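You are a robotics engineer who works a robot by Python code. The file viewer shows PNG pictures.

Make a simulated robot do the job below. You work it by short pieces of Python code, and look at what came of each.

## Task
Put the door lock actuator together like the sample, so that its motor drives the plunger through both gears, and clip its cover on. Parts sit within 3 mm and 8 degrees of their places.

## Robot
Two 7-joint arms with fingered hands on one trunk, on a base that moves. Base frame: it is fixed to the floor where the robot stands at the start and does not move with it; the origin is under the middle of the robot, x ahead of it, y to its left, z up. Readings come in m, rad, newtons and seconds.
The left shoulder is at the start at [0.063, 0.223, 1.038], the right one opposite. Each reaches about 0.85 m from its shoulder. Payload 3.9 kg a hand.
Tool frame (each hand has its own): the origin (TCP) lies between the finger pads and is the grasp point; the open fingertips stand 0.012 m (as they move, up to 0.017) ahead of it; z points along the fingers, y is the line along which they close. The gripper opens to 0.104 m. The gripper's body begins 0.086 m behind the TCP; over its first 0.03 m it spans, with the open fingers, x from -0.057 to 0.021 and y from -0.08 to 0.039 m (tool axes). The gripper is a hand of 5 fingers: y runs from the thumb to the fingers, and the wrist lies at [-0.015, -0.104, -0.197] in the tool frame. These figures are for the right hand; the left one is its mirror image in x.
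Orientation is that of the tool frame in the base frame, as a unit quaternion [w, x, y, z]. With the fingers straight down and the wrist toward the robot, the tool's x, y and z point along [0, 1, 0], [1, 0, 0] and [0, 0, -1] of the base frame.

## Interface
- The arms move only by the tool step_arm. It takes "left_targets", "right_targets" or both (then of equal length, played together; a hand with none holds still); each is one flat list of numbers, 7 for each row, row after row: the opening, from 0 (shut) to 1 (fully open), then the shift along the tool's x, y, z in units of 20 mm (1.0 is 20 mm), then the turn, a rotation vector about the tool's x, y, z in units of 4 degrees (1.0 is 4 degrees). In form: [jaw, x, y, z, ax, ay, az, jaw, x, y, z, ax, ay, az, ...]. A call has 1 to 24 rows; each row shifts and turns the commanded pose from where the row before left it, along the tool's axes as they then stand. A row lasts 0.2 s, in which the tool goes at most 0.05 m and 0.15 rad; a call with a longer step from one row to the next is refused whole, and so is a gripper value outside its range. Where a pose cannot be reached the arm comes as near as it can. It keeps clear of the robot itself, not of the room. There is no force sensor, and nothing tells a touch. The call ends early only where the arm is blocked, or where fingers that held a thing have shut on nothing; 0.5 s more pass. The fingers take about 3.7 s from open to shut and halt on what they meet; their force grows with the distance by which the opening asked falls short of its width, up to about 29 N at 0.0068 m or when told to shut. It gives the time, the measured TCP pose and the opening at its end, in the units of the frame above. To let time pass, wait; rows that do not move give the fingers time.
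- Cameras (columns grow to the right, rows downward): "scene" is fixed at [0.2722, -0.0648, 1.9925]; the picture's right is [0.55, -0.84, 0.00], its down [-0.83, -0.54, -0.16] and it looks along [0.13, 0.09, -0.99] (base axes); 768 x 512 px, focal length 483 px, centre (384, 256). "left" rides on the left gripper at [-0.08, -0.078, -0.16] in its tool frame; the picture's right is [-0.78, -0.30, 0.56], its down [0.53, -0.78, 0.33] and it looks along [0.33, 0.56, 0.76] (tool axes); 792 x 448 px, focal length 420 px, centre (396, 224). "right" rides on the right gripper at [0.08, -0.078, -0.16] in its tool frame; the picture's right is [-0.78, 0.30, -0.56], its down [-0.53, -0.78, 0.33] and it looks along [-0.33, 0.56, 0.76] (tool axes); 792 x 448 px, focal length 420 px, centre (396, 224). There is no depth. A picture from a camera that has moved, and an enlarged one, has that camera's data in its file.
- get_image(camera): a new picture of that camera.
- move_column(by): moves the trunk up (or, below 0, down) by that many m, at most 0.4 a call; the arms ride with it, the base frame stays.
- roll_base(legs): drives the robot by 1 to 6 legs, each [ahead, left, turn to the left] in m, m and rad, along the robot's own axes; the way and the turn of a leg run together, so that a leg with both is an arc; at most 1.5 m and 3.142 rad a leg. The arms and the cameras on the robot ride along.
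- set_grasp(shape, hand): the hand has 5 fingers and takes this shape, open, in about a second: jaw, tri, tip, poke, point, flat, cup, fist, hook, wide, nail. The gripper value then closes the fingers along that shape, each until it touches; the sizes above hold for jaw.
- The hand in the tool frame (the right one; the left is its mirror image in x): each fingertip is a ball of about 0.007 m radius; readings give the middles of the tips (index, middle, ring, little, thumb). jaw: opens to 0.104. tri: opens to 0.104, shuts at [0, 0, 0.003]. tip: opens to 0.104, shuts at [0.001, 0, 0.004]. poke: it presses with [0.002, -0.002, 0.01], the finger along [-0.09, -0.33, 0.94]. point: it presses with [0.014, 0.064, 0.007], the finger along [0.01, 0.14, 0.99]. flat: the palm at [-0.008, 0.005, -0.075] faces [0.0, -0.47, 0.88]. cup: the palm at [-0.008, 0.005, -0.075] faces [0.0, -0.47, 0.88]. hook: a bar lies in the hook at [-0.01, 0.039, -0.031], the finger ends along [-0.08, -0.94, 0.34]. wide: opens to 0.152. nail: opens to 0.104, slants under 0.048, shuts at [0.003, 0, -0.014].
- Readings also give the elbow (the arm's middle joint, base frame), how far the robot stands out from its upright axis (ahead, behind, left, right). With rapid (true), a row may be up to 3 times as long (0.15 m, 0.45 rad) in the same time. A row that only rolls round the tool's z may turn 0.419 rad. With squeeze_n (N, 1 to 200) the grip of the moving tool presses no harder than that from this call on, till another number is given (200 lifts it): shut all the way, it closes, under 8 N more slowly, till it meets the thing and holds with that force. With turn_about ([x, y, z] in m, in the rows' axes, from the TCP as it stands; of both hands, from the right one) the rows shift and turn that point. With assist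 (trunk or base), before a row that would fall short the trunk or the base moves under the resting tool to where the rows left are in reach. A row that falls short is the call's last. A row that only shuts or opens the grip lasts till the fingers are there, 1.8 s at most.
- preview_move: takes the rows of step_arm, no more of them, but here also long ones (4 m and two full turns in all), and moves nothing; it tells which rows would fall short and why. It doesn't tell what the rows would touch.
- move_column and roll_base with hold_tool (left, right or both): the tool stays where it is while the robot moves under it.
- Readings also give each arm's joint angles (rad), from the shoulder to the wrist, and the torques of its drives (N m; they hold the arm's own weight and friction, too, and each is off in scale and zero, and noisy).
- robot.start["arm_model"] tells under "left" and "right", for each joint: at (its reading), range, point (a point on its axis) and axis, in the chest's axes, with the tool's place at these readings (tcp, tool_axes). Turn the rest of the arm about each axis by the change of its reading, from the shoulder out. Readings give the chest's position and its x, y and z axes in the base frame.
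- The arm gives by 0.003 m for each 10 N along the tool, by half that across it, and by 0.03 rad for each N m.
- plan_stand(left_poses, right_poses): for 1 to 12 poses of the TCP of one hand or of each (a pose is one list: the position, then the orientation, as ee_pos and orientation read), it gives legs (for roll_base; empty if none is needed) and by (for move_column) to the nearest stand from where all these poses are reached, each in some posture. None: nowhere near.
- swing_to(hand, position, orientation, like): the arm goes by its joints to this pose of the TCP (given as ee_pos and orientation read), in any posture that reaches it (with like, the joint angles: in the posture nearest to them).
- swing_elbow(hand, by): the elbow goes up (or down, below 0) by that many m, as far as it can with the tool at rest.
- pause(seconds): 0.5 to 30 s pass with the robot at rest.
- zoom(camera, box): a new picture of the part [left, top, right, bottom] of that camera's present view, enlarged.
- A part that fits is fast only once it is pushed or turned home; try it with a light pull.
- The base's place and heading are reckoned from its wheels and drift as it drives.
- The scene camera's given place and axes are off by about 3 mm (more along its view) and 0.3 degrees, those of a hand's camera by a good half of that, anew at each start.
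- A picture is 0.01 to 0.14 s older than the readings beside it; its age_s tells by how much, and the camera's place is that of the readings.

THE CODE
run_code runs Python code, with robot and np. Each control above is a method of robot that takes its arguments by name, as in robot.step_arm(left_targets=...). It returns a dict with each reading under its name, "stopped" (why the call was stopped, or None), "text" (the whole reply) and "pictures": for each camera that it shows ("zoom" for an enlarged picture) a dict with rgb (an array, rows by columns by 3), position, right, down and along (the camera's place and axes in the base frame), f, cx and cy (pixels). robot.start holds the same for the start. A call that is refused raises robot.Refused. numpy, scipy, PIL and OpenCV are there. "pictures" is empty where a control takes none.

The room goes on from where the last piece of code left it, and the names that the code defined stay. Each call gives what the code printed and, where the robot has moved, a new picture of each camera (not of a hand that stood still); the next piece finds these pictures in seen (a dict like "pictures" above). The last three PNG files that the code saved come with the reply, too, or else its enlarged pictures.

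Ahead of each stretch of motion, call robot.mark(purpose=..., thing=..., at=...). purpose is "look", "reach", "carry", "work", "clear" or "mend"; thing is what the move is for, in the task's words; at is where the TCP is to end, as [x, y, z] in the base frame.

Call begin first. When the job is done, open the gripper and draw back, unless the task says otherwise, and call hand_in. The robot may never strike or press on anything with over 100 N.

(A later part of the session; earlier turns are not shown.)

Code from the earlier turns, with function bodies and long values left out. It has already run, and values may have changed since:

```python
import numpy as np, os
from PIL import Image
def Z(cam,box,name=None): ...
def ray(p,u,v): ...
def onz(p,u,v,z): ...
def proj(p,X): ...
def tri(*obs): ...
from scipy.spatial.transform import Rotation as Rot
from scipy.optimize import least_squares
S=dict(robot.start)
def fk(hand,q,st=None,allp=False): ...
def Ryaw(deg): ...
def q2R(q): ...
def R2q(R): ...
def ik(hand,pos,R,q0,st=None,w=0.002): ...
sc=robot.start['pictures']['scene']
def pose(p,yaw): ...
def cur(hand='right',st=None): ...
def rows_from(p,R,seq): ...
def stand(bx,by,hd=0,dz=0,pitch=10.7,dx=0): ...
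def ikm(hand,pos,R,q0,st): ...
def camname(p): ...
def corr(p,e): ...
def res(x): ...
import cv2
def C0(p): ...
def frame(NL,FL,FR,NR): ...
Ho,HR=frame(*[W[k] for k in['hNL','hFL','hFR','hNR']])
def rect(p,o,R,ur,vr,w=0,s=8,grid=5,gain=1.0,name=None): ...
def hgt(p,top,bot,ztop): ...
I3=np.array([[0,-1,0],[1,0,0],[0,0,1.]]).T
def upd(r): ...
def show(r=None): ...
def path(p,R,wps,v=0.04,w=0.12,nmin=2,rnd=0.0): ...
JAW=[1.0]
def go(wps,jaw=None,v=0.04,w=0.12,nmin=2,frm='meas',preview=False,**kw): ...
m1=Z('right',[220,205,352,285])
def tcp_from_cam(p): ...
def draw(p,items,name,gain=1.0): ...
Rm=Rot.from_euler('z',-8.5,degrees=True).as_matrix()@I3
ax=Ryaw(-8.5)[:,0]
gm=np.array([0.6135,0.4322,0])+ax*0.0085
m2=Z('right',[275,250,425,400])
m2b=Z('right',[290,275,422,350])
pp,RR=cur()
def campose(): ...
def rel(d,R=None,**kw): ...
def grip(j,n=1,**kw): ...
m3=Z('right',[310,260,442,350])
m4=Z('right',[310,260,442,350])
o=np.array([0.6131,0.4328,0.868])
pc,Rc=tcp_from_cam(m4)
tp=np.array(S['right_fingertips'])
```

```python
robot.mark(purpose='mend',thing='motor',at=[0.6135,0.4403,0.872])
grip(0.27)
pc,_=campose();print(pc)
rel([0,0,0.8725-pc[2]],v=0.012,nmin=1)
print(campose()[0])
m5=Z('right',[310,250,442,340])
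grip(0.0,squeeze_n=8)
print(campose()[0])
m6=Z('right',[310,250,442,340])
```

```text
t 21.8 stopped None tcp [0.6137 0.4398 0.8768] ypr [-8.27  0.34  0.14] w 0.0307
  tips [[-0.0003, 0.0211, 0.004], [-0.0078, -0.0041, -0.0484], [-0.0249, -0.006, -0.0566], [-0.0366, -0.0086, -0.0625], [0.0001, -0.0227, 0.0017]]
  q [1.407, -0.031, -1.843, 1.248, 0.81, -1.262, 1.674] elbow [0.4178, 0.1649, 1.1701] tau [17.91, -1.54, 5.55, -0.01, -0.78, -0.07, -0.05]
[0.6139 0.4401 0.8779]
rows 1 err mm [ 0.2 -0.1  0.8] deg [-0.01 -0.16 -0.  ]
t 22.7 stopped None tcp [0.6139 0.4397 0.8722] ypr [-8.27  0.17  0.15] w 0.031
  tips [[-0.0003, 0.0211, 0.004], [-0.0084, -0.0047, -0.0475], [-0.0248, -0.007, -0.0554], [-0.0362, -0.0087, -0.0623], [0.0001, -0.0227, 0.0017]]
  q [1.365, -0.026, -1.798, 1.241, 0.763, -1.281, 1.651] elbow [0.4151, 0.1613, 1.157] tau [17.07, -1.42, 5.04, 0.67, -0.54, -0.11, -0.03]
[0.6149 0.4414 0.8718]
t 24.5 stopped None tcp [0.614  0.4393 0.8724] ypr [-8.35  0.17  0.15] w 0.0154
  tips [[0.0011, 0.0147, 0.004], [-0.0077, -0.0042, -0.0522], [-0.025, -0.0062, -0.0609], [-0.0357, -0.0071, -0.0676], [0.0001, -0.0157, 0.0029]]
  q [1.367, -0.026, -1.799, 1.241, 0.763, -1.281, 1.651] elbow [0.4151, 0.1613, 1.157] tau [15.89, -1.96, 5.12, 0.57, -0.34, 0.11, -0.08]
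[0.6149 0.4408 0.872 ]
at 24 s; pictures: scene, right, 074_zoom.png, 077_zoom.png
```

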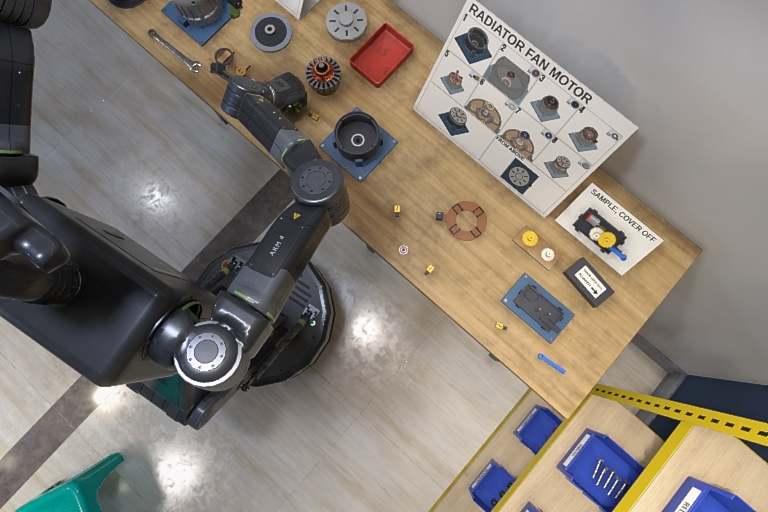

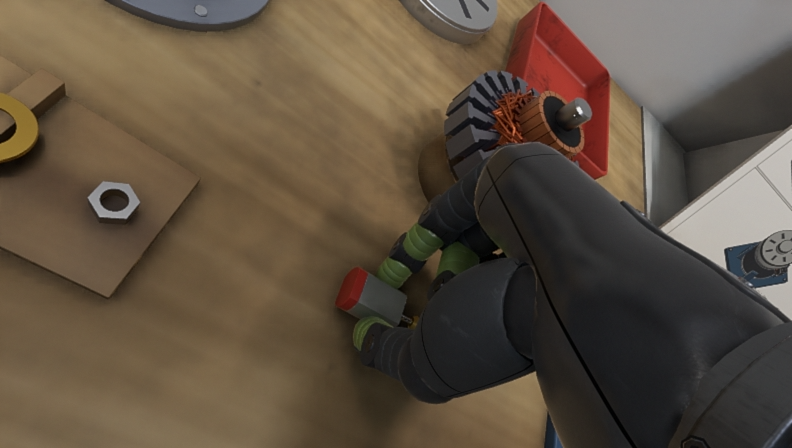

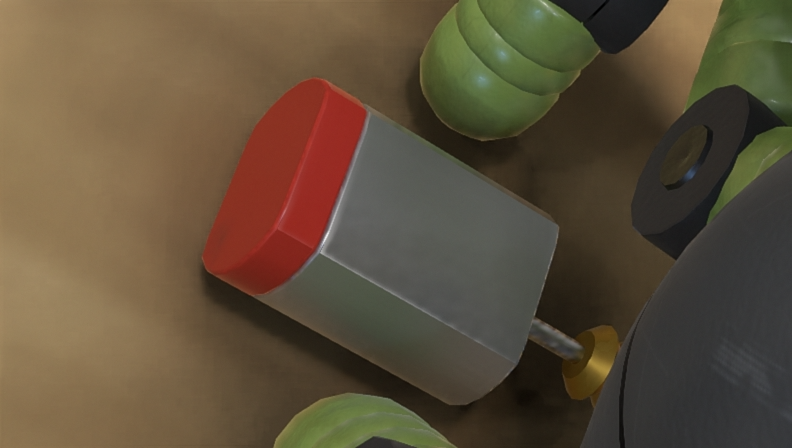

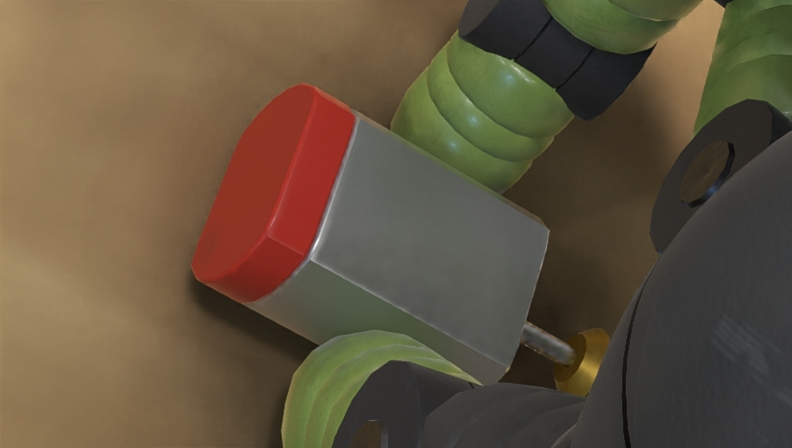

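```python
print(tri((sc,493,357),(robot.start['pictures']['right'],182,378)))
print(onz(sc,372,251,0.0),onz(sc,372,251,0.8))
for bx,by,hd in [(0.12,0.08,0),(0.14,0.07,0),(0.16,0.07,0),(0.18,0.07,0),(0.14,0.06,8),(0.16,0.06,10),(0.14,0.05,20)]:
    st=stand(bx,by-0.004,hd,0.186,0.6,-0.054);print(bx,by,hd)
    q=np.array([2.0,1.4,-1.9,2.0,1.1,-1.0,0.6])
    for pos,y in [([0.53,-0.30,0.95],-8),([0.53,-0.30,0.885],-8),([0.5,-0.33,0.92],40),([0.46,-0.37,0.92],90),([0.44,-0.39,0.92],140),([0.425,-0.41,0.92],178.6),([0.425,-0.41,0.872],178.6),([0.425,-0.41,0.92],140),([0.46,-0.39,0.92],70),([0.496,-0.39,0.885],-8),([0.641,-0.228,0.89],-8),([0.63,-0.395,0.88],-17)]:
        q,e,m=ikm('right',np.array(pos),Ryaw(y),q,st)
        if pos[2]<0.9:print('  ',pos,y,q.round(2),round(e,4),round(m,2),fk('right',q,st,allp=True)[2][3].round(2))
```

```text
(array([ 0.4362, -0.4978, -0.0424]), [2.91, 2.91])
[0.5253 0.1605 0.    ] [0.4237 0.07   0.8   ]
0.12 0.08 0
   [0.53, -0.3, 0.885] -8 [ 1.6   1.37 -2.11  2.04  0.62 -0.78  1.29] 0.0 0.45 [ 0.21 -0.46  1.22]
   [0.425, -0.41, 0.872] 178.6 [ 1.37  1.21 -1.8   1.44  1.71 -1.76 -2.89] 0.0001 0.11 [ 0.26 -0.44  1.2 ]
   [0.496, -0.39, 0.885] -8 [ 1.4   1.6  -1.9   1.95  0.81 -0.6   0.92] 0.0 0.57 [ 0.14 -0.47  1.22]
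   [0.641, -0.228, 0.89] -8 [ 1.41  1.   -1.8   1.73  0.77 -0.9   1.24] 0.0 0.77 [ 0.32 -0.41  1.19]
   [0.63, -0.395, 0.88] -17 [ 1.4   1.21 -1.82  1.51  0.95 -0.68  0.99] 0.0 0.74 [ 0.26 -0.45  1.2 ]
0.14 0.07 0
   [0.53, -0.3, 0.885] -8 [ 1.61  1.4  -2.14  2.11  0.56 -0.82  1.34] 0.0 0.4 [ 0.22 -0.48  1.22]
   [0.425, -0.41, 0.872] 178.6 [ 1.44  1.25 -1.91  1.54  1.74 -1.71 -2.84] 0.0 0.16 [ 0.27 -0.46  1.21]
   [0.496, -0.39, 0.885] -8 [ 1.68  1.66 -2.18  2.02  0.75 -0.63  0.94] 0.0 0.39 [ 0.14 -0.48  1.22]
   [0.641, -0.228, 0.89] -8 [ 1.56  1.   -2.01  1.82  0.73 -0.88  1.39] 0.0 0.56 [ 0.34 -0.42  1.22]
   [0.63, -0.395, 0.88] -17 [ 1.57  1.24 -2.06  1.62  0.88 -0.66  1.13] 0.0 0.51 [ 0.27 -0.46  1.22]
0.16 0.07 0
   [0.53, -0.3, 0.885] -8 [ 1.63  1.45 -2.18  2.17  0.52 -0.83  1.35] 0.0 0.34 [ 0.22 -0.48  1.22]
   [0.425, -0.41, 0.872] 178.6 [ 1.53  1.29 -2.04  1.62  1.75 -1.67 -2.83] 0.0 0.18 [ 0.27 -0.47  1.22]
   [0.496, -0.39, 0.885] -8 [ 1.84  1.75 -2.32  2.07  0.75 -0.66  0.88] 0.0 0.24 [ 0.13 -0.48  1.21]
   [0.641, -0.228, 0.89] -8 [ 1.62  1.02 -2.1   1.89  0.69 -0.88  1.46] 0.0 0.47 [ 0.35 -0.43  1.23]
   [0.63, -0.395, 0.88] -17 [ 1.65  1.29 -2.16  1.69  0.83 -0.66  1.18] 0.0 0.41 [ 0.28 -0.46  1.23]
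0.18 0.07 0
   [0.53, -0.3, 0.885] -8 [ 1.65  1.51 -2.23  2.23  0.48 -0.84  1.36] 0.0 0.28 [ 0.23 -0.48  1.22]
   [0.425, -0.41, 0.872] 178.6 [ 1.64  1.34 -2.17  1.69  1.75 -1.64 -2.81] 0.0 0.19 [ 0.28 -0.47  1.23]
   [0.496, -0.39, 0.885] -8 [ 1.86  1.83 -2.33  2.12  0.75 -0.68  0.82] 0.0 0.24 [ 0.12 -0.48  1.2 ]
   [0.641, -0.228, 0.89] -8 [ 1.61  1.07 -2.1   1.97  0.64 -0.91  1.49] 0.0 0.47 [ 0.36 -0.43  1.23]
   [0.63, -0.395, 0.88] -17 [ 1.65  1.35 -2.15  1.76  0.79 -0.67  1.2 ] 0.0 0.42 [ 0.28 -0.47  1.23]
0.14 0.06 8
   [0.53, -0.3, 0.885] -8 [ 1.73  1.61 -2.29  2.21  0.49 -0.86  1.37] 0.0 0.28 [ 0.23 -0.49  1.22]
   [0.425, -0.41, 0.872] 178.6 [ 0.55  1.45 -0.95  1.67  1.65 -1.78 -2.78] 0.0 0.22 [ 0.26 -0.48  1.19]
   [0.496, -0.39, 0.885] -8 [-0.53  2.18 -0.66  2.12  2.65  0.5  -0.37] 0.0 0.21 [ 0.32 -0.42  1.38]
   [0.641, -0.228, 0.89] -8 [-0.97  2.57 -0.11  1.91  2.86  0.43 -0.08] 0.0451 0.0 [ 0.44 -0.31  1.37]
   [0.63, -0.395, 0.88] -17 [-0.97  2.51 -0.35  1.74  2.73  0.35  0.15] 0.0002 0.06 [ 0.43 -0.33  1.36]
0.16 0.06 10
   [0.53, -0.3, 0.885] -8 [ 1.74  1.75 -2.32  2.29  0.45 -0.88  1.33] 0.0 0.23 [ 0.22 -0.49  1.21]
   [0.425, -0.41, 0.872] 178.6 [ 1.61  1.57 -2.12  1.76  1.71 -1.65 -2.78] 0.0 0.22 [ 0.28 -0.48  1.22]
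   [0.496, -0.39, 0.885] -8 [ 2.22  2.32 -2.38  2.17  0.81 -0.97  0.42] 0.0001 0.18 [ 0.09 -0.43  1.09]
   [0.641, -0.228, 0.89] -8 [ 1.69  1.25 -2.21  2.04  0.6  -0.93  1.55] 0.0 0.36 [ 0.38 -0.44  1.23]
   [0.63, -0.395, 0.88] -17 [ 1.7   1.58 -2.2   1.83  0.74 -0.71  1.21] 0.0 0.37 [ 0.28 -0.48  1.22]
0.14 0.05 20
   [0.53, -0.3, 0.885] -8 [ 1.77  2.02 -2.32  2.33  0.45 -0.91  1.24] 0.0 0.18 [ 0.21 -0.48  1.19]
   [0.425, -0.41, 0.872] 178.6 [ 1.46  1.78 -2.01  1.81  1.71 -1.62 -2.77] 0.0 0.23 [ 0.29 -0.48  1.23]
   [0.496, -0.39, 0.885] -8 [ 0.14  2.07 -1.36  2.2   2.66  0.51 -0.56] 0.0001 0.21 [ 0.31 -0.44  1.37]
   [0.641, -0.228, 0.89] -8 [-0.89  2.57 -0.37  2.07  2.86  0.59  0.07] 0.0255 0.0 [ 0.5  -0.26  1.39]
   [0.63, -0.395, 0.88] -17 [-0.82  2.36 -0.63  1.88  2.65  0.49  0.22] 0.0 0.21 [ 0.47 -0.32  1.37]
at 24 s; pictures: none, as the robot has not moved
```

```python
robot.mark(purpose='carry',thing='motor',at=[0.530,-0.306,0.883])
p,R=cur()
seq=[(0.0,p+[0,0,dz],R) for dz in(0.006,0.018,0.038,0.06)]
r=upd(robot.step_arm(right_targets=rows_from(p,R,seq)));show()
m7=Z('right',[310,250,442,340])
```

```text
t 25.9 stopped None tcp [0.6138 0.4395 0.9311] ypr [-8.27  0.17  0.15] w 0.0155
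  tips [[0.0011, 0.0147, 0.004], [-0.008, -0.0017, -0.0582], [-0.0257, -0.0051, -0.0663], [-0.0369, -0.0059, -0.0701], [0.0001, -0.0157, 0.0029]]
  q [1.449, 0.005, -1.721, 1.328, 0.822, -1.377, 1.613] elbow [0.4185, 0.1551, 1.1847] tau [17.44, -1.08, 6.01, 0.19, -0.81, -0.03, -0.07]
at 26 s; pictures: scene, right, 080_zoom.png
```

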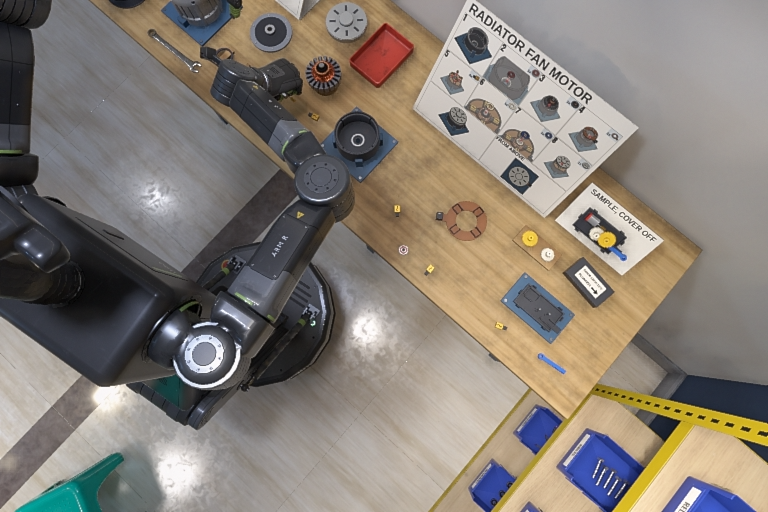

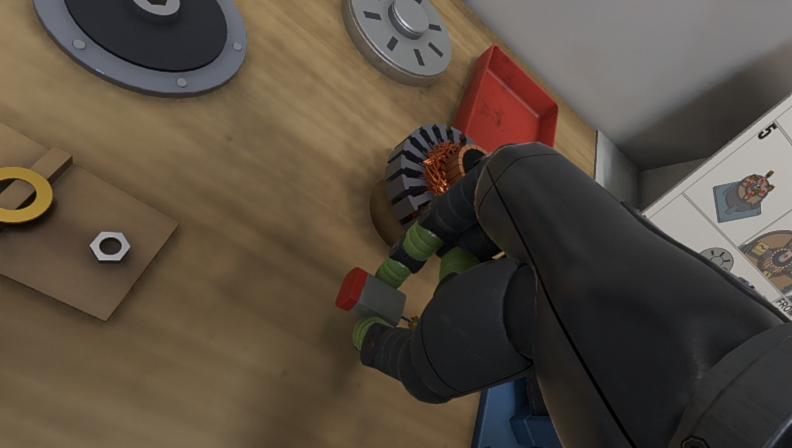

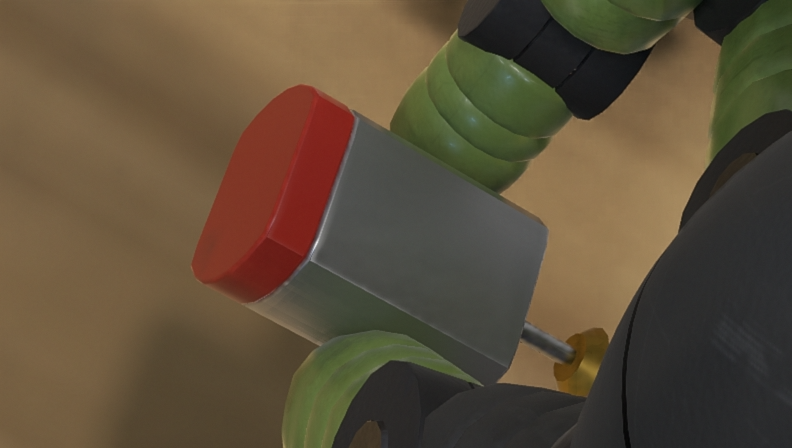

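```python
r=go([([0.58,0.35,0.975],Ryaw(-8.4)),([0.474,-0.016,0.965],Ryaw(-8.4))])
if not r['stopped']:
    r=upd(robot.roll_base(legs=[[0.056,-0.288,0.0]]));show();print(S['robot x, y, heading'],S['stands out'],S['chest position'])
h1=Z('right',[230,270,430,430])
```

```text
rows 14 err mm [-2.9 -0.6  0.4] deg [-0.16  0.01 -0.36]
t 29.9 stopped None tcp [ 0.4711 -0.0166  0.9654] ypr [-8.76 -0.01 -0.16] w 0.0146
  tips [[0.0011, 0.0147, 0.004], [-0.008, -0.0017, -0.0582], [-0.0257, -0.0051, -0.0663], [-0.0369, -0.0059, -0.0701], [0.0008, -0.0152, 0.0029]]
  q [1.58, 1.529, -1.81, 2.224, 0.85, -1.005, 1.08] elbow [0.1264, -0.1908, 1.2224] tau [6.56, -0.68, 5.95, 0.92, -0.71, 0.3, -0.02]
t 32.8 stopped None tcp [ 0.5241 -0.3054  0.9655] ypr [-8.92 -0.09 -0.07] w 0.0146
  tips [[0.0011, 0.0147, 0.004], [-0.008, -0.0017, -0.0582], [-0.0257, -0.0051, -0.0663], [-0.0369, -0.0059, -0.0701], [0.0008, -0.0152, 0.0029]]
  q [1.58, 1.529, -1.81, 2.225, 0.848, -1.007, 1.082] elbow [0.1812, -0.4818, 1.2273] tau [7.58, -0.7, 6.3, 0.67, -0.67, 0.36, -0.04]
[0.1361, 0.0721, -0.005] [0.614, 0.34, 0.37, 0.619] [0.1079, 0.0685, 1.2283]
at 33 s; pictures: scene, right, left, 084_zoom.png
```

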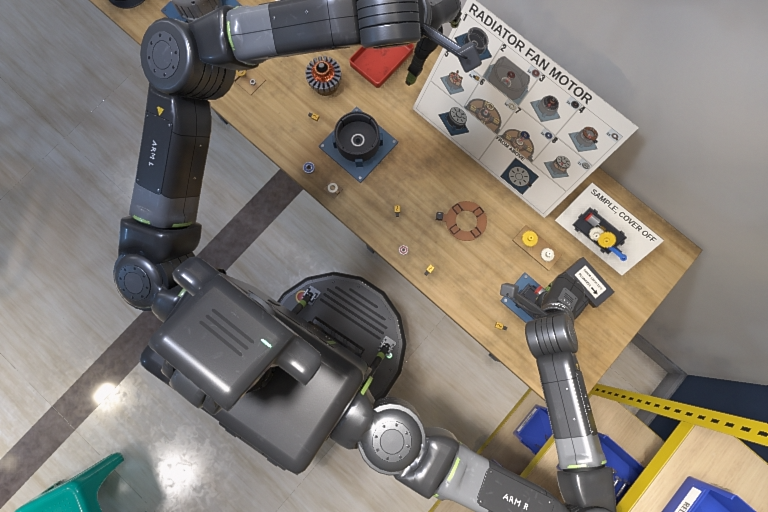

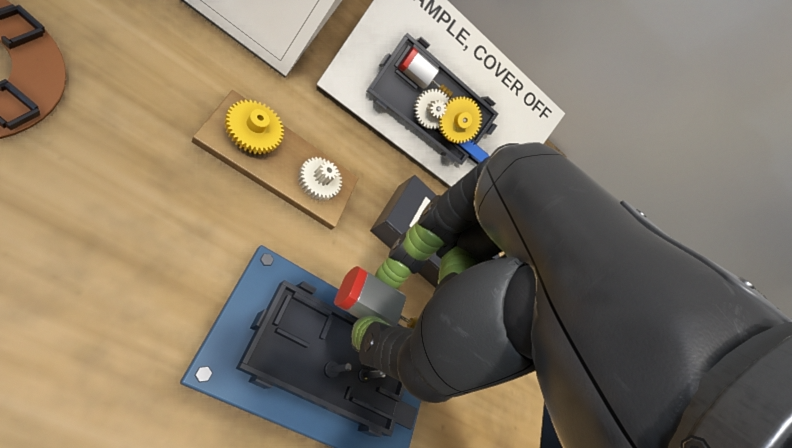

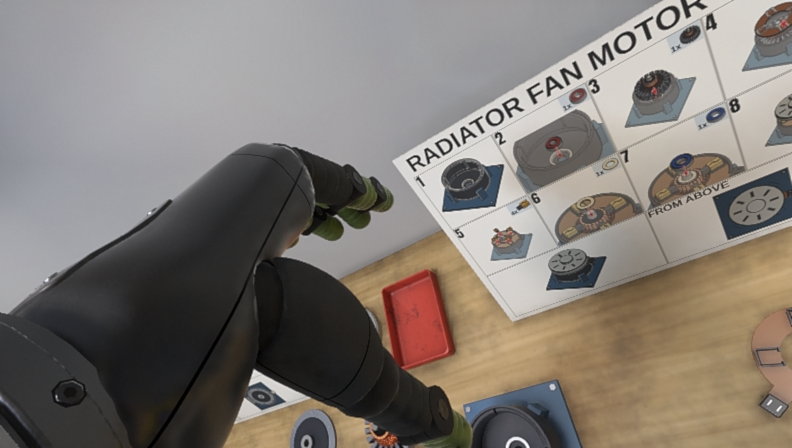

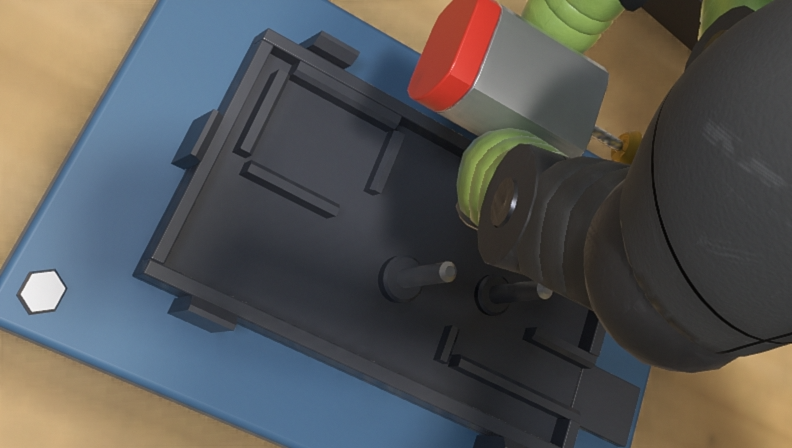

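```python
def mosaic(box,cam='right',k=6):
    Wd,Ht=(792,448) if cam!='scene' else (768,512)
    tw,th=Wd/k,Ht/k;x0,y0,x1,y1=box
    base=robot.get_image(camera=cam)['pictures'][cam]
    out=dict(base);out['f']=base['f']*k;out['cx']=(base['cx']-x0)*k;out['cy']=(base['cy']-y0)*k
    sz=(int((x1-x0)*k),int((y1-y0)*k));acc=np.zeros((sz[1],sz[0],3));wt=np.zeros((sz[1],sz[0]))
    ref=cv2.warpAffine(base['rgb'].astype(np.float32),np.array([[k,0,-x0*k+(k-1)/2],[0,k,-y0*k+(k-1)/2]]),sz)
    nx=int(np.ceil((x1-x0-4)/(tw-4)));ny=int(np.ceil((y1-y0-4)/(th-4)))
    for y in np.linspace(y0,max(y0,y1-74),ny):
        for x in np.linspace(x0,max(x0,x1-tw),nx):
            x_,y_=int(x),int(y)
            p=Z(cam,[x_,y_,min(Wd,x_+int(tw)),min(Ht,y_+int(th))])
            s=out['f']/p['f']
            M=np.array([[s,0,out['cx']-s*p['cx']+(s-1)/2],[0,s,out['cy']-s*p['cy']+(s-1)/2]])
            im=cv2.warpAffine(p['rgb'].astype(np.float32),M,sz,flags=cv2.INTER_CUBIC)
            m=np.zeros(p['rgb'].shape[:2],np.float32);m[2:-2,2:-2]=1;m=cv2.warpAffine(m,M,sz)
            g=(ref*m[...,None]).sum((0,1))/np.maximum((im*m[...,None]).sum((0,1)),1)
            acc+=im*g*m[...,None];wt+=m
    out['rgb']=np.clip(acc/np.maximum(wt,1e-6)[...,None],0,255).astype(np.uint8);out['box']=box;out['S']=dict(S)
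    return out
def save(p,name,gain=1.0):
    im=p['rgb'] if isinstance(p,dict) else p
    Image.fromarray((255*(im/255.)**(1/gain)).astype(np.uint8)).save(name)
H1=mosaic([185,240,425,448]);save(H1,'a.png',1.6)
G1=mosaic([205,85,365,215]);save(G1,'b.png')
SA1=mosaic([360,25,520,175]);save(SA1,'c.png',1.4)
```

```text
at 33 s; pictures: a.png, b.png, c.png
```

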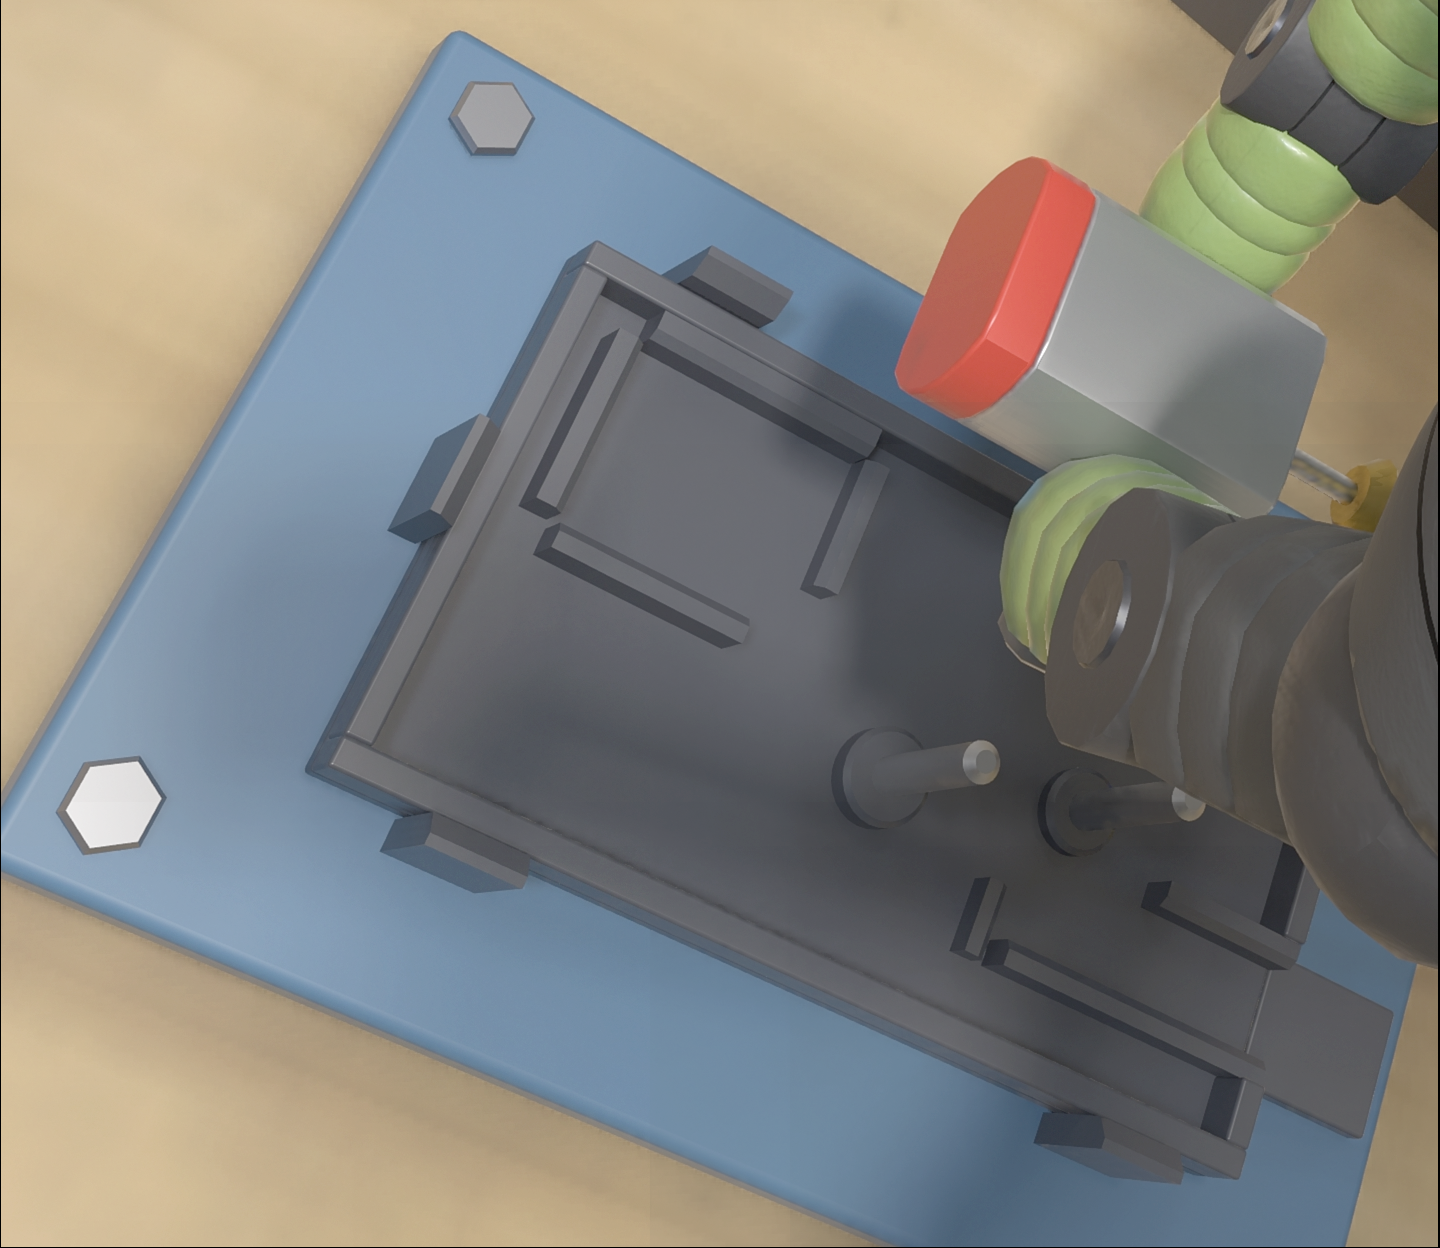

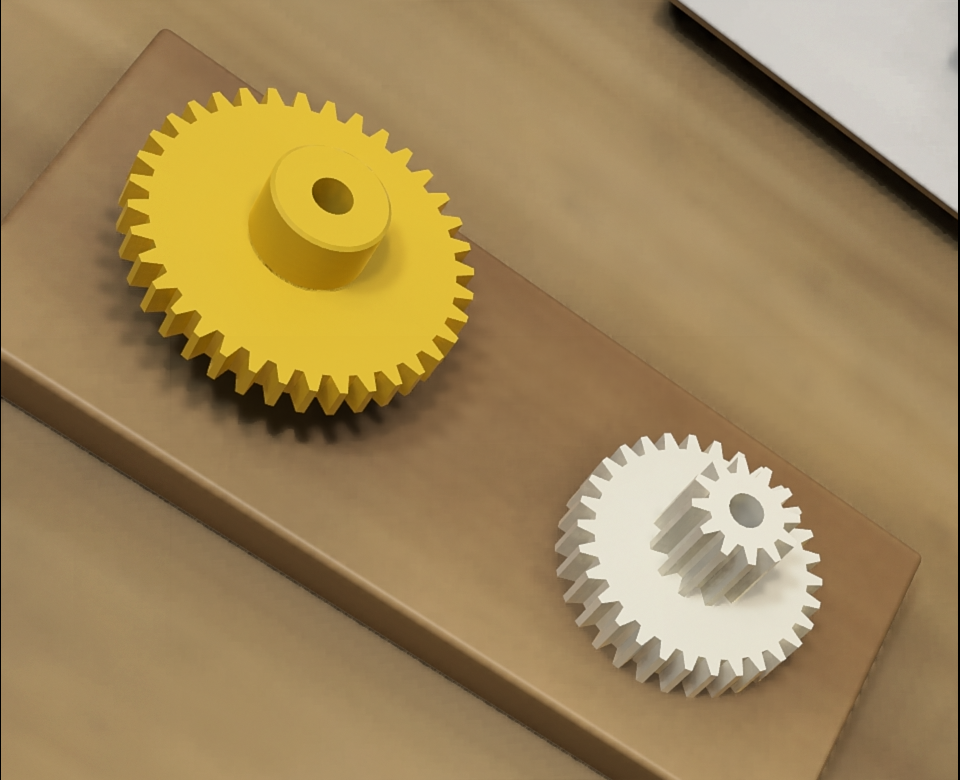

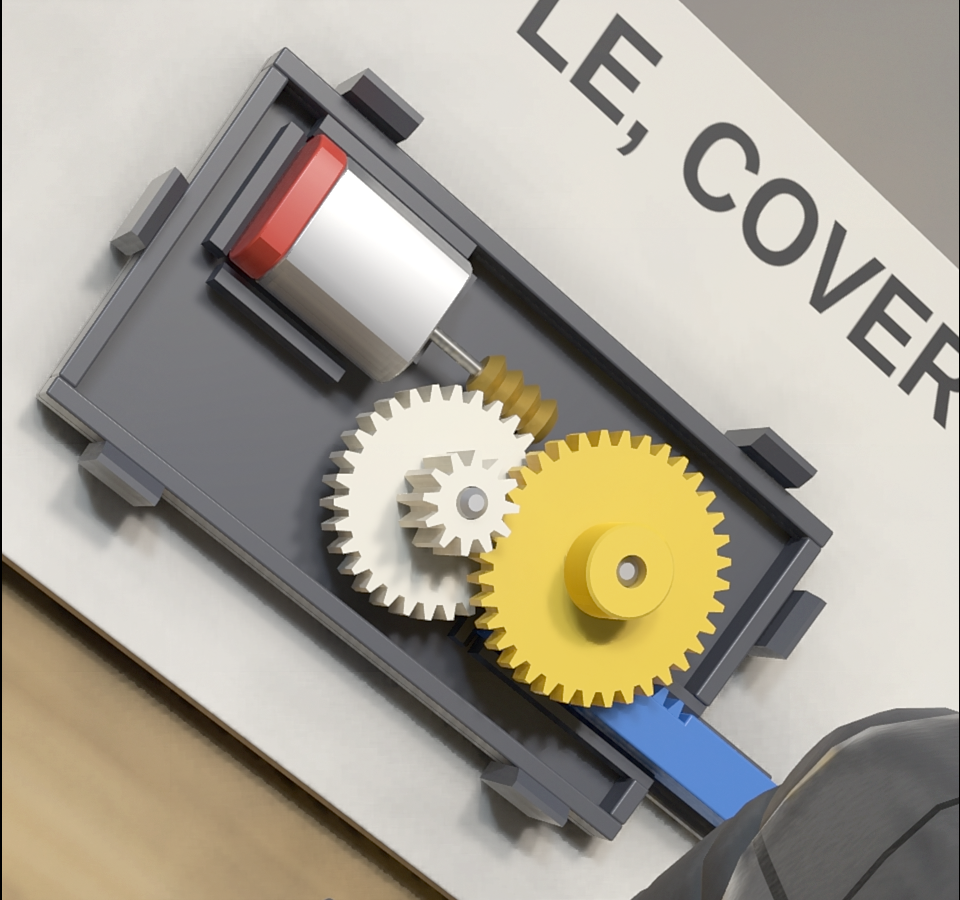

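```python
def Rh(yaw): return Rot.from_euler('z',yaw,degrees=True).as_matrix()@I3
def pnp(p,M,uv,o0,yaw0,tilt=0.0,zs=None):
    M=np.array(M,float)/1000;uv=np.array(uv,float)
    def RR_(x):return Rh(x[3])@Rot.from_rotvec(np.radians([x[4],x[5],0])).as_matrix()
    def f(x):
        r=(proj(p,x[:3]+M@RR_(x).T)-uv).ravel()
        return np.r_[r,x[4:]/max(tilt,1e-4),0 if zs is None else (x[2]-o0[2])/zs]
    s=least_squares(f,np.r_[o0,yaw0,0,0],x_scale=[1e-3]*3+[1]*3)
    print('pnp',s.x[:3].round(5),s.x[3:].round(2),'res',s.fun[:-3].round(1))
    return s.x[:3],RR_(s.x)
HM={'bFL':(-67,37,-6.6),'bNL':(-67,-37,-6.6),'FL':(-53,28,0),'NL':(-53,-28,0),'NR':(53,-28,0),'FR':(53,28,0),'bFR':(67,37,-6.6),'bNR':(67,-37,-6.6),'p1':(0,-6.6,19.3),'p2':(23.2,-0.7,19.3)}
ob={'bFL':(493,115),'bNL':(112,804),'FL':(598,240),'NL':(331,766),'NR':(1239,1179),'p1':(984,761)}
o1,R1=pnp(H1,[HM[k] for k in ob],list(ob.values()),Ho,-8.5,0.3)
def hp(p,o,R,uv,w):
    c,d=ray(p,*uv);c=R.T@(c-o);d=R.T@d
    return ((c+d*(w/1000-c[2])/d[2])*1000)
def hh(p,o,R,top,bot,wt=None,wb=None):
    X=hp(p,o,R,top,wt) if wt is not None else hp(p,o,R,bot,wb);t=bot if wt is not None else top
    s=least_squares(lambda w:proj(p,o+R@np.array([X[0],X[1],w[0]])/1000)-np.array(t),[0.]);return X.round(1),s.x.round(1)
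print('outer',hh(H1,o1,R1,(331,766),(305,769),wt=0),'inner',hh(H1,o1,R1,(1228,1138),(1200,1135),wt=0))
for n,t,b in[('near',(550,546),(534,553)),('rear',(535,499),(520,505)),('far',(653,336),(639,345)),('front',(814,584),(800,589)),('stop',(968,949),(950,951)),('ng',(1001,963),(982,964)),('fg',(1163,904),(1141,906))]:print(n,hh(H1,o1,R1,t,b,wb=-5))
rect(H1,o1,R1,(-62,75),(-36,36),-1,s=10,gain=1.7,name='a.png')
# motor in hand: model from the views on the table
om=np.array([0.6131,0.4328,0.8692])
for m,ps in((m2b,[(266,201),(483,323),(220,174),(537,176),(326,44),(279,15)]),(m3,[(290,207),(479,321),(251,183),(526,190),(341,73),(302,44)])):
    print([hp(m,om,Rm,a,7.3)[:2].round(2) for a in ps])
```

```text
pnp [ 0.513  -0.3283  0.8786] [-8.31 -0.01  0.1 ] res [ 1.6  0.8  2.9  0.4 -2.7 -1.4 -3.4 -0.5 -0.5  0.2  2.   0.5]
outer (array([-52.7, -27.9,   0. ]), array([-8.5])) inner (array([ 50.4, -24.8,   0. ]), array([-5.5]))
near (array([-43.1,  -1.7,  -5. ]), array([-0.3]))
rear (array([-46.5,   1.9,  -5. ]), array([-0.7]))
far (array([-42.7,  22.1,  -5. ]), array([-0.9]))
front (array([-15.8,   7.3,  -5. ]), array([-1.5]))
stop (array([ 14.8, -18.7,  -5. ]), array([-1.]))
ng (array([ 18.8, -18.6,  -5. ]), array([-0.9]))
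fg (array([34.8, -6.3, -5. ]), array([-0.4]))
[array([-22.17,  -7.93]), array([-0.69, -7.96]), array([-26.56,  -7.84]), array([-0.5 ,  5.69]), array([-22.61,   6.24]), array([-27.32,   6.33])]
[array([-21.96,  -7.53]), array([-0.55, -7.77]), array([-26.21,  -7.44]), array([-0.25,  6.05]), array([-22.26,   6.24]), array([-26.86,   6.66])]
at 33 s; pictures: a.png
```

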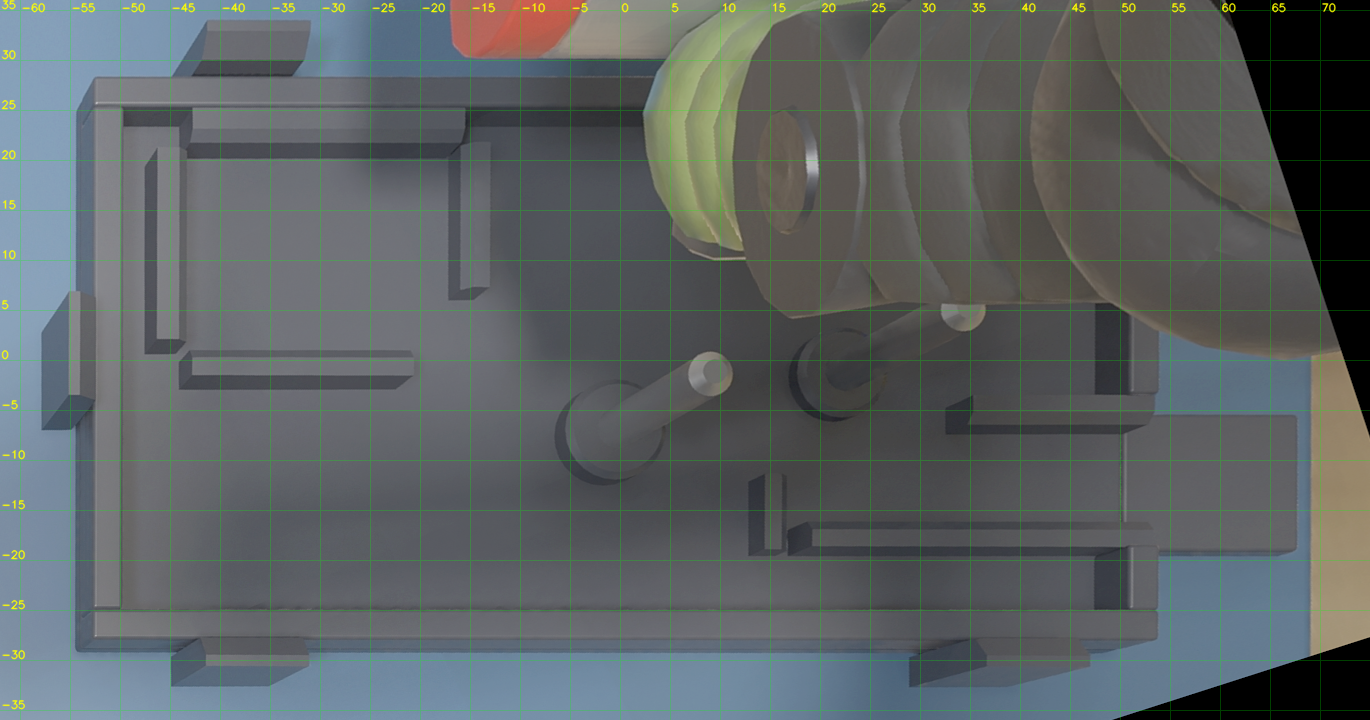

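```python
MM=np.array([[-22.06,-7.73],[-0.62,-7.86],[-26.39,-7.64],[-0.38,5.87],[-22.43,6.24],[-27.09,6.5]])+[13.5,0.75]
MM=np.c_[MM,np.full(6,7.2)]   # origin: middle of the motor's body
pc,Rc=tcp_from_cam(H1);print(pc,cur()[0])
muv=np.array([(1034,367),(1280,495),(987,338),(1325,337),(1097,196),(1050,165)],float)
mo,mR=pnp(H1,MM,muv,pc+[0,0,-0.0028],-8.5,3,zs=0.0003)
mo,mR=pnp(H1,MM,muv,pc+[0,0,-0.0028],-8.5,3)
mo,mR=pnp(H1,MM,muv,pc+[0,0,-0.0028],-8.5,0.5,zs=0.0003)
print('in tool',Rc.T@(mo-pc)*1000)
goal=o1+R1@np.array([-29.85,11.3,1.7+9])/1000
d=goal-mo;print(d)
p,R=cur()
rel(d,Rot.from_euler('z',0.3,degrees=True).as_matrix()@R,v=0.025)
H2=mosaic([230,200,450,425]);save(H2,'a.png',1.7)
```

```text
[ 0.5249 -0.3049  0.9668] [ 0.5241 -0.3054  0.9655]
pnp [ 0.5244 -0.298   0.9635] [-7.5   0.39 -1.06] res [ 4.1 -0.4 -3.5  3.5  1.  -0.1  3.7 -1.5 -0.8  0.1 -4.4 -1.8]
pnp [ 0.5251 -0.2989  0.9619] [-7.76  0.81 -1.94] res [ 3.8 -1.  -4.4  1.9  1.  -0.5  3.7 -1.5 -0.4  1.4 -3.8 -0.2]
pnp [ 0.5243 -0.2979  0.9636] [-7.42  0.24 -0.71] res [ 4.5 -0.3 -3.7  3.6  1.5  0.   3.  -1.5 -0.8  0.  -4.3 -2. ]
in tool [ 6.8687 -1.6352  3.1779]
[ 0.0042 -0.0025 -0.0743]
rows 5 err mm [-0.3 -1.4 -1.1] deg [0.09 0.08 0.11]
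t 34.8 stopped None tcp [ 0.528  -0.3093  0.8901] ypr [-8.51  0.    0.  ] w 0.0146
  tips [[0.0011, 0.0147, 0.004], [-0.008, -0.0017, -0.0582], [-0.0257, -0.0051, -0.0663], [-0.0369, -0.0059, -0.0701], [0.0008, -0.0152, 0.0029]]
  q [1.41, 1.452, -1.888, 2.119, 0.616, -0.841, 1.244] elbow [0.2014, -0.4732, 1.2123] tau [8.3, 2.24, 6.07, 0.96, -0.5, 0.39, -0.09]
at 35 s; pictures: scene, right, a.png
```

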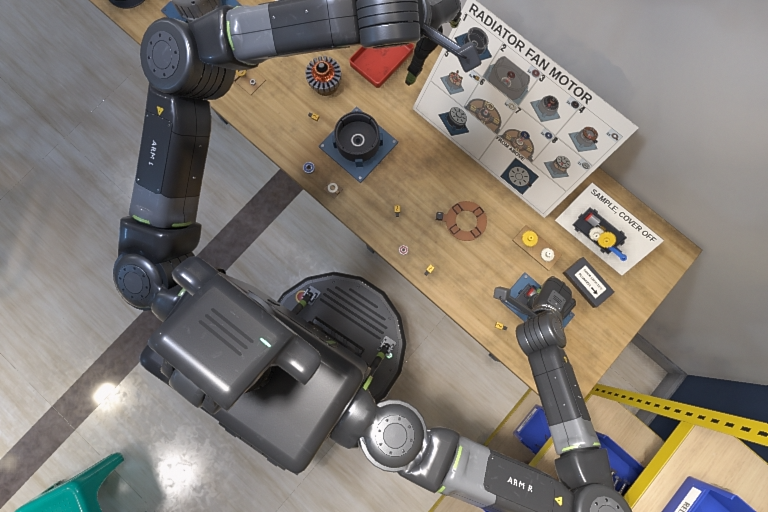

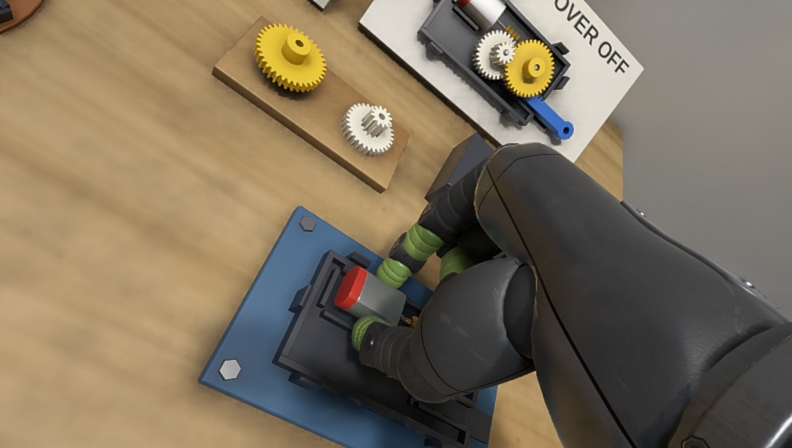

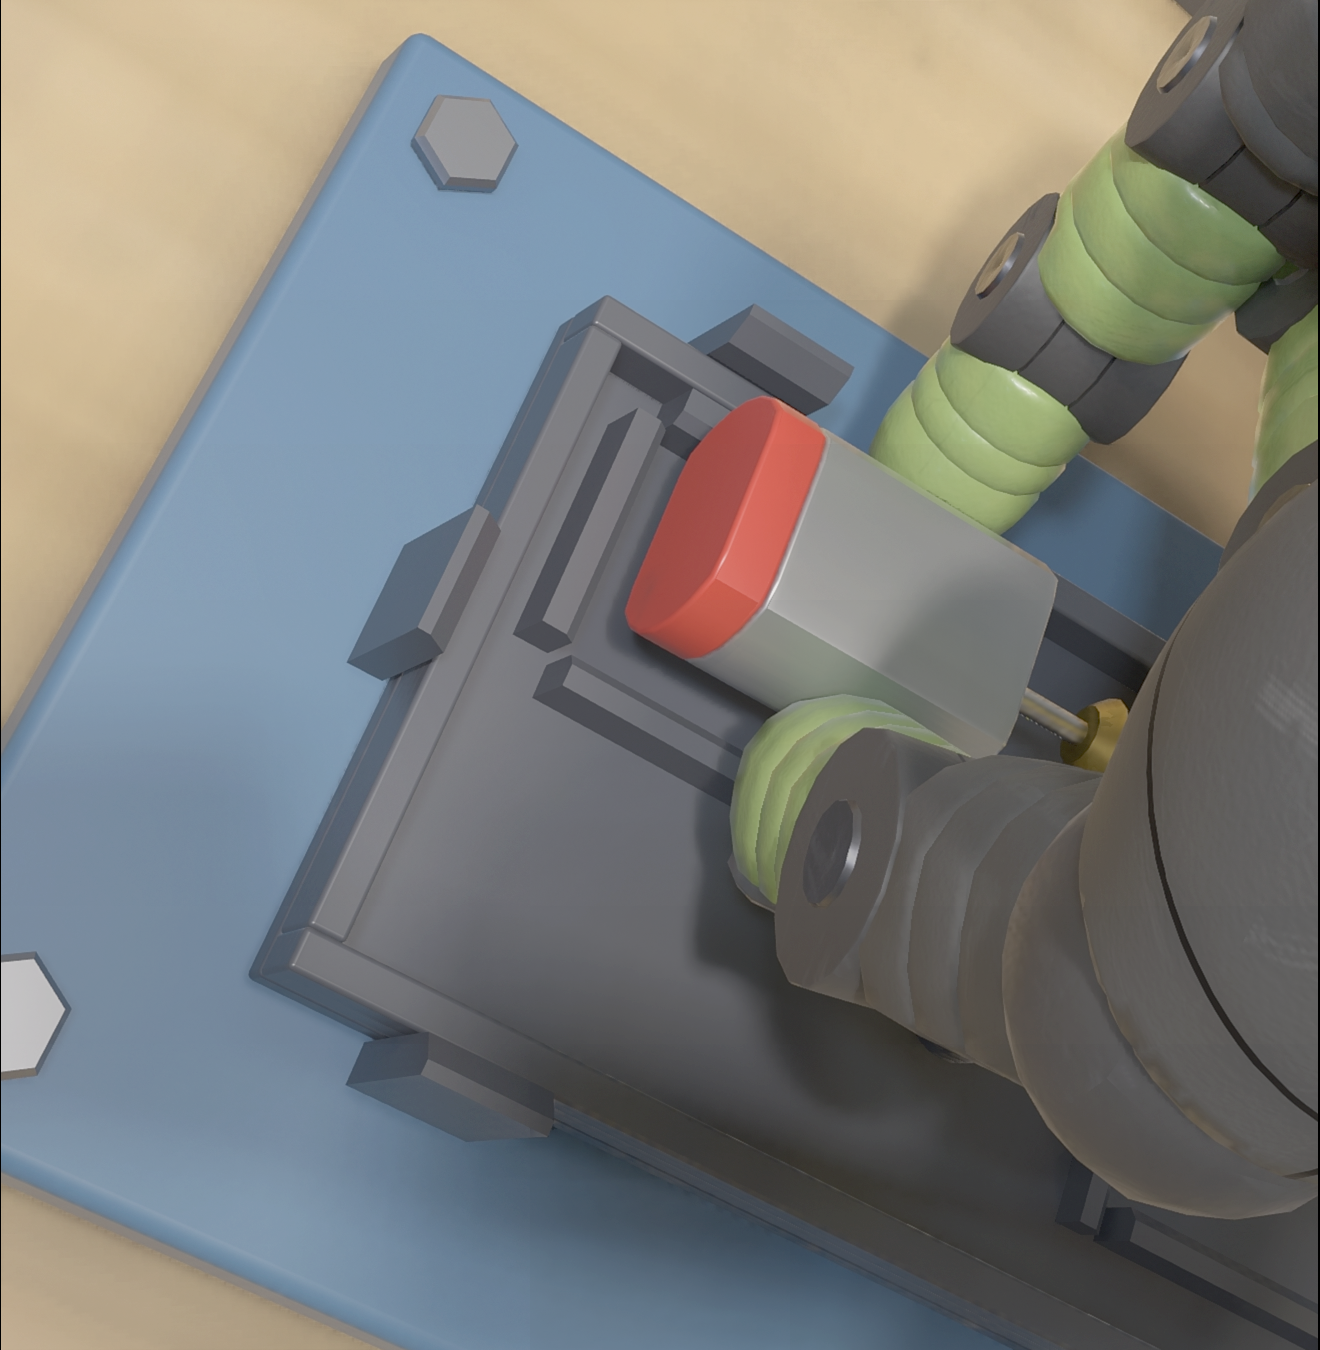

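```python
ob1={'bFL':(493,115),'bNL':(112,804),'FL':(598,240),'NL':(331,766),'NR':(1239,1179),'p1':(984,761),
 'nr0':(561,522),'nr1':(550,546),'nrb':(534,553),'rr0':(621,328),'rr1':(558,510),'rr2':(535,499),'rrb':(520,505),'fr0':(665,311),'iFL':(607,278),'iNL':(374,746),'ng0':(1006,940),'stb':(950,951),'cl':(389,530),'cn':(381,851)}
ob2={'bFL':(468,138),'FL':(608,295),'NL':(292,969),'nr0':(573,655),'nr1':(558,686),'nrb':(533,695),'rr0':(637,408),'rr1':(570,640),'rr2':(541,623),'rrb':(514,633),'fr0':(694,388),'iFL':(622,345),'iNL':(344,942),'ng0':(1135,1211),'stb':(1055,1220),'cl':(347,662),'cn':(346,1084)}
wk={'nr0':-1.1,'nr1':-1.1,'nrb':-5.5,'rr0':-1.1,'rr1':-1.1,'rr2':-1.1,'rrb':-5.5,'fr0':-1.1,'iFL':0,'iNL':0,'ng0':-1.3,'stb':-5.5,'cl':-8.6,'cn':-8.6}
for k in ob1:
    w=wk[k] if k in wk else HM[k][2];HM[k]=tuple(hp(H1,o1,R1,ob1[k],w));print(k,np.round(HM[k],2))
o2,R2=pnp(H2,[HM[k] for k in ob2],list(ob2.values()),o1,-8.3,0.1)
pc,Rc=tcp_from_cam(H2);print(pc)
muv2=muv+[(185-230)*6,(240-200)*6]
def inH(o,R,X):return (R.T@(np.array(X)-o)*1000)
mo,mR=pnp(H2,MM,muv2,pc+[0,0,-0.0032],-8.5,1,zs=0.0003);print(inH(o2,R2,mo))
mo,mR=pnp(H2,MM,muv2,pc+[0,0,-0.0032],-8.5,1);print(inH(o2,R2,mo))
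w=inH(o2,R2,mo)[2]
Image.fromarray(np.hstack([rect(H2,o2,R2,(-52,-2),(-8,30),x,s=14,gain=1.6) for x in(w+7.2,-1.1)])).save('a.png')
G2=mosaic([235,10,415,170]);save(G2,'b.png')
SA2=mosaic([405,0,595,150]);save(SA2,'c.png',1.3)
```

```text
bFL [-67.19  37.    -6.6 ]
bNL [-67.24 -37.07  -6.6 ]
FL [-52.69  28.01   0.  ]
NL [-52.7  -27.92   0.  ]
NR [ 53.05 -27.96   0.  ]
p1 [-0.21 -6.64 19.3 ]
nr0 [-43.01   1.13  -1.1 ]
nr1 [-42.96  -1.42  -1.1 ]
nrb [-43.    -1.53  -5.5 ]
rr0 [-46.19  21.38  -1.1 ]
rr1 [-43.81   2.04  -1.1 ]
rr2 [-46.38   1.98  -1.1 ]
rrb [-46.42   2.04  -5.5 ]
fr0 [-42.79  25.23  -1.1 ]
iFL [-50.07  24.92   0.  ]
iNL [-49.98 -24.88   0.  ]
ng0 [ 18.65 -16.2   -1.3 ]
stb [ 15.02 -18.65  -5.5 ]
cl [-56.28  -4.95  -8.6 ]
cn [-42.96 -31.4   -8.6 ]
pnp [ 0.512  -0.3287  0.8766] [-8.42  0.07 -0.06] res [ 0.  -0.8  0.5 -0.4 -1.1 -0.4 -0.7 -0.7  1.5 -1.   1.   0.9  1.4  0.5 -1.9 -1.4 -1.8  0.3  1.1  0.2 -2.9  1.6 -1.1 -1.8  1.6  0.7 -3.6 -1.5  2.4  3.1  1.9
 -0.2  1.3  0.9]
[ 0.528  -0.3087  0.8904]
pnp [ 0.5276 -0.302   0.8869] [-7.07  0.35 -1.  ] res [ 4.2 -0.5 -3.7  3.2  1.1 -0.1  3.5 -1.5 -0.7  0.3 -4.3 -1.5]
[-28.6944  11.5311  10.3103]
pnp [ 0.5281 -0.3026  0.8858] [-7.23  0.59 -1.54] res [ 4.1 -0.9 -4.4  2.1  1.2 -0.4  3.3 -1.5 -0.5  1.2 -3.9 -0.5]
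[-28.1418  12.0873   9.2328]
at 35 s; pictures: a.png, b.png, c.png
```

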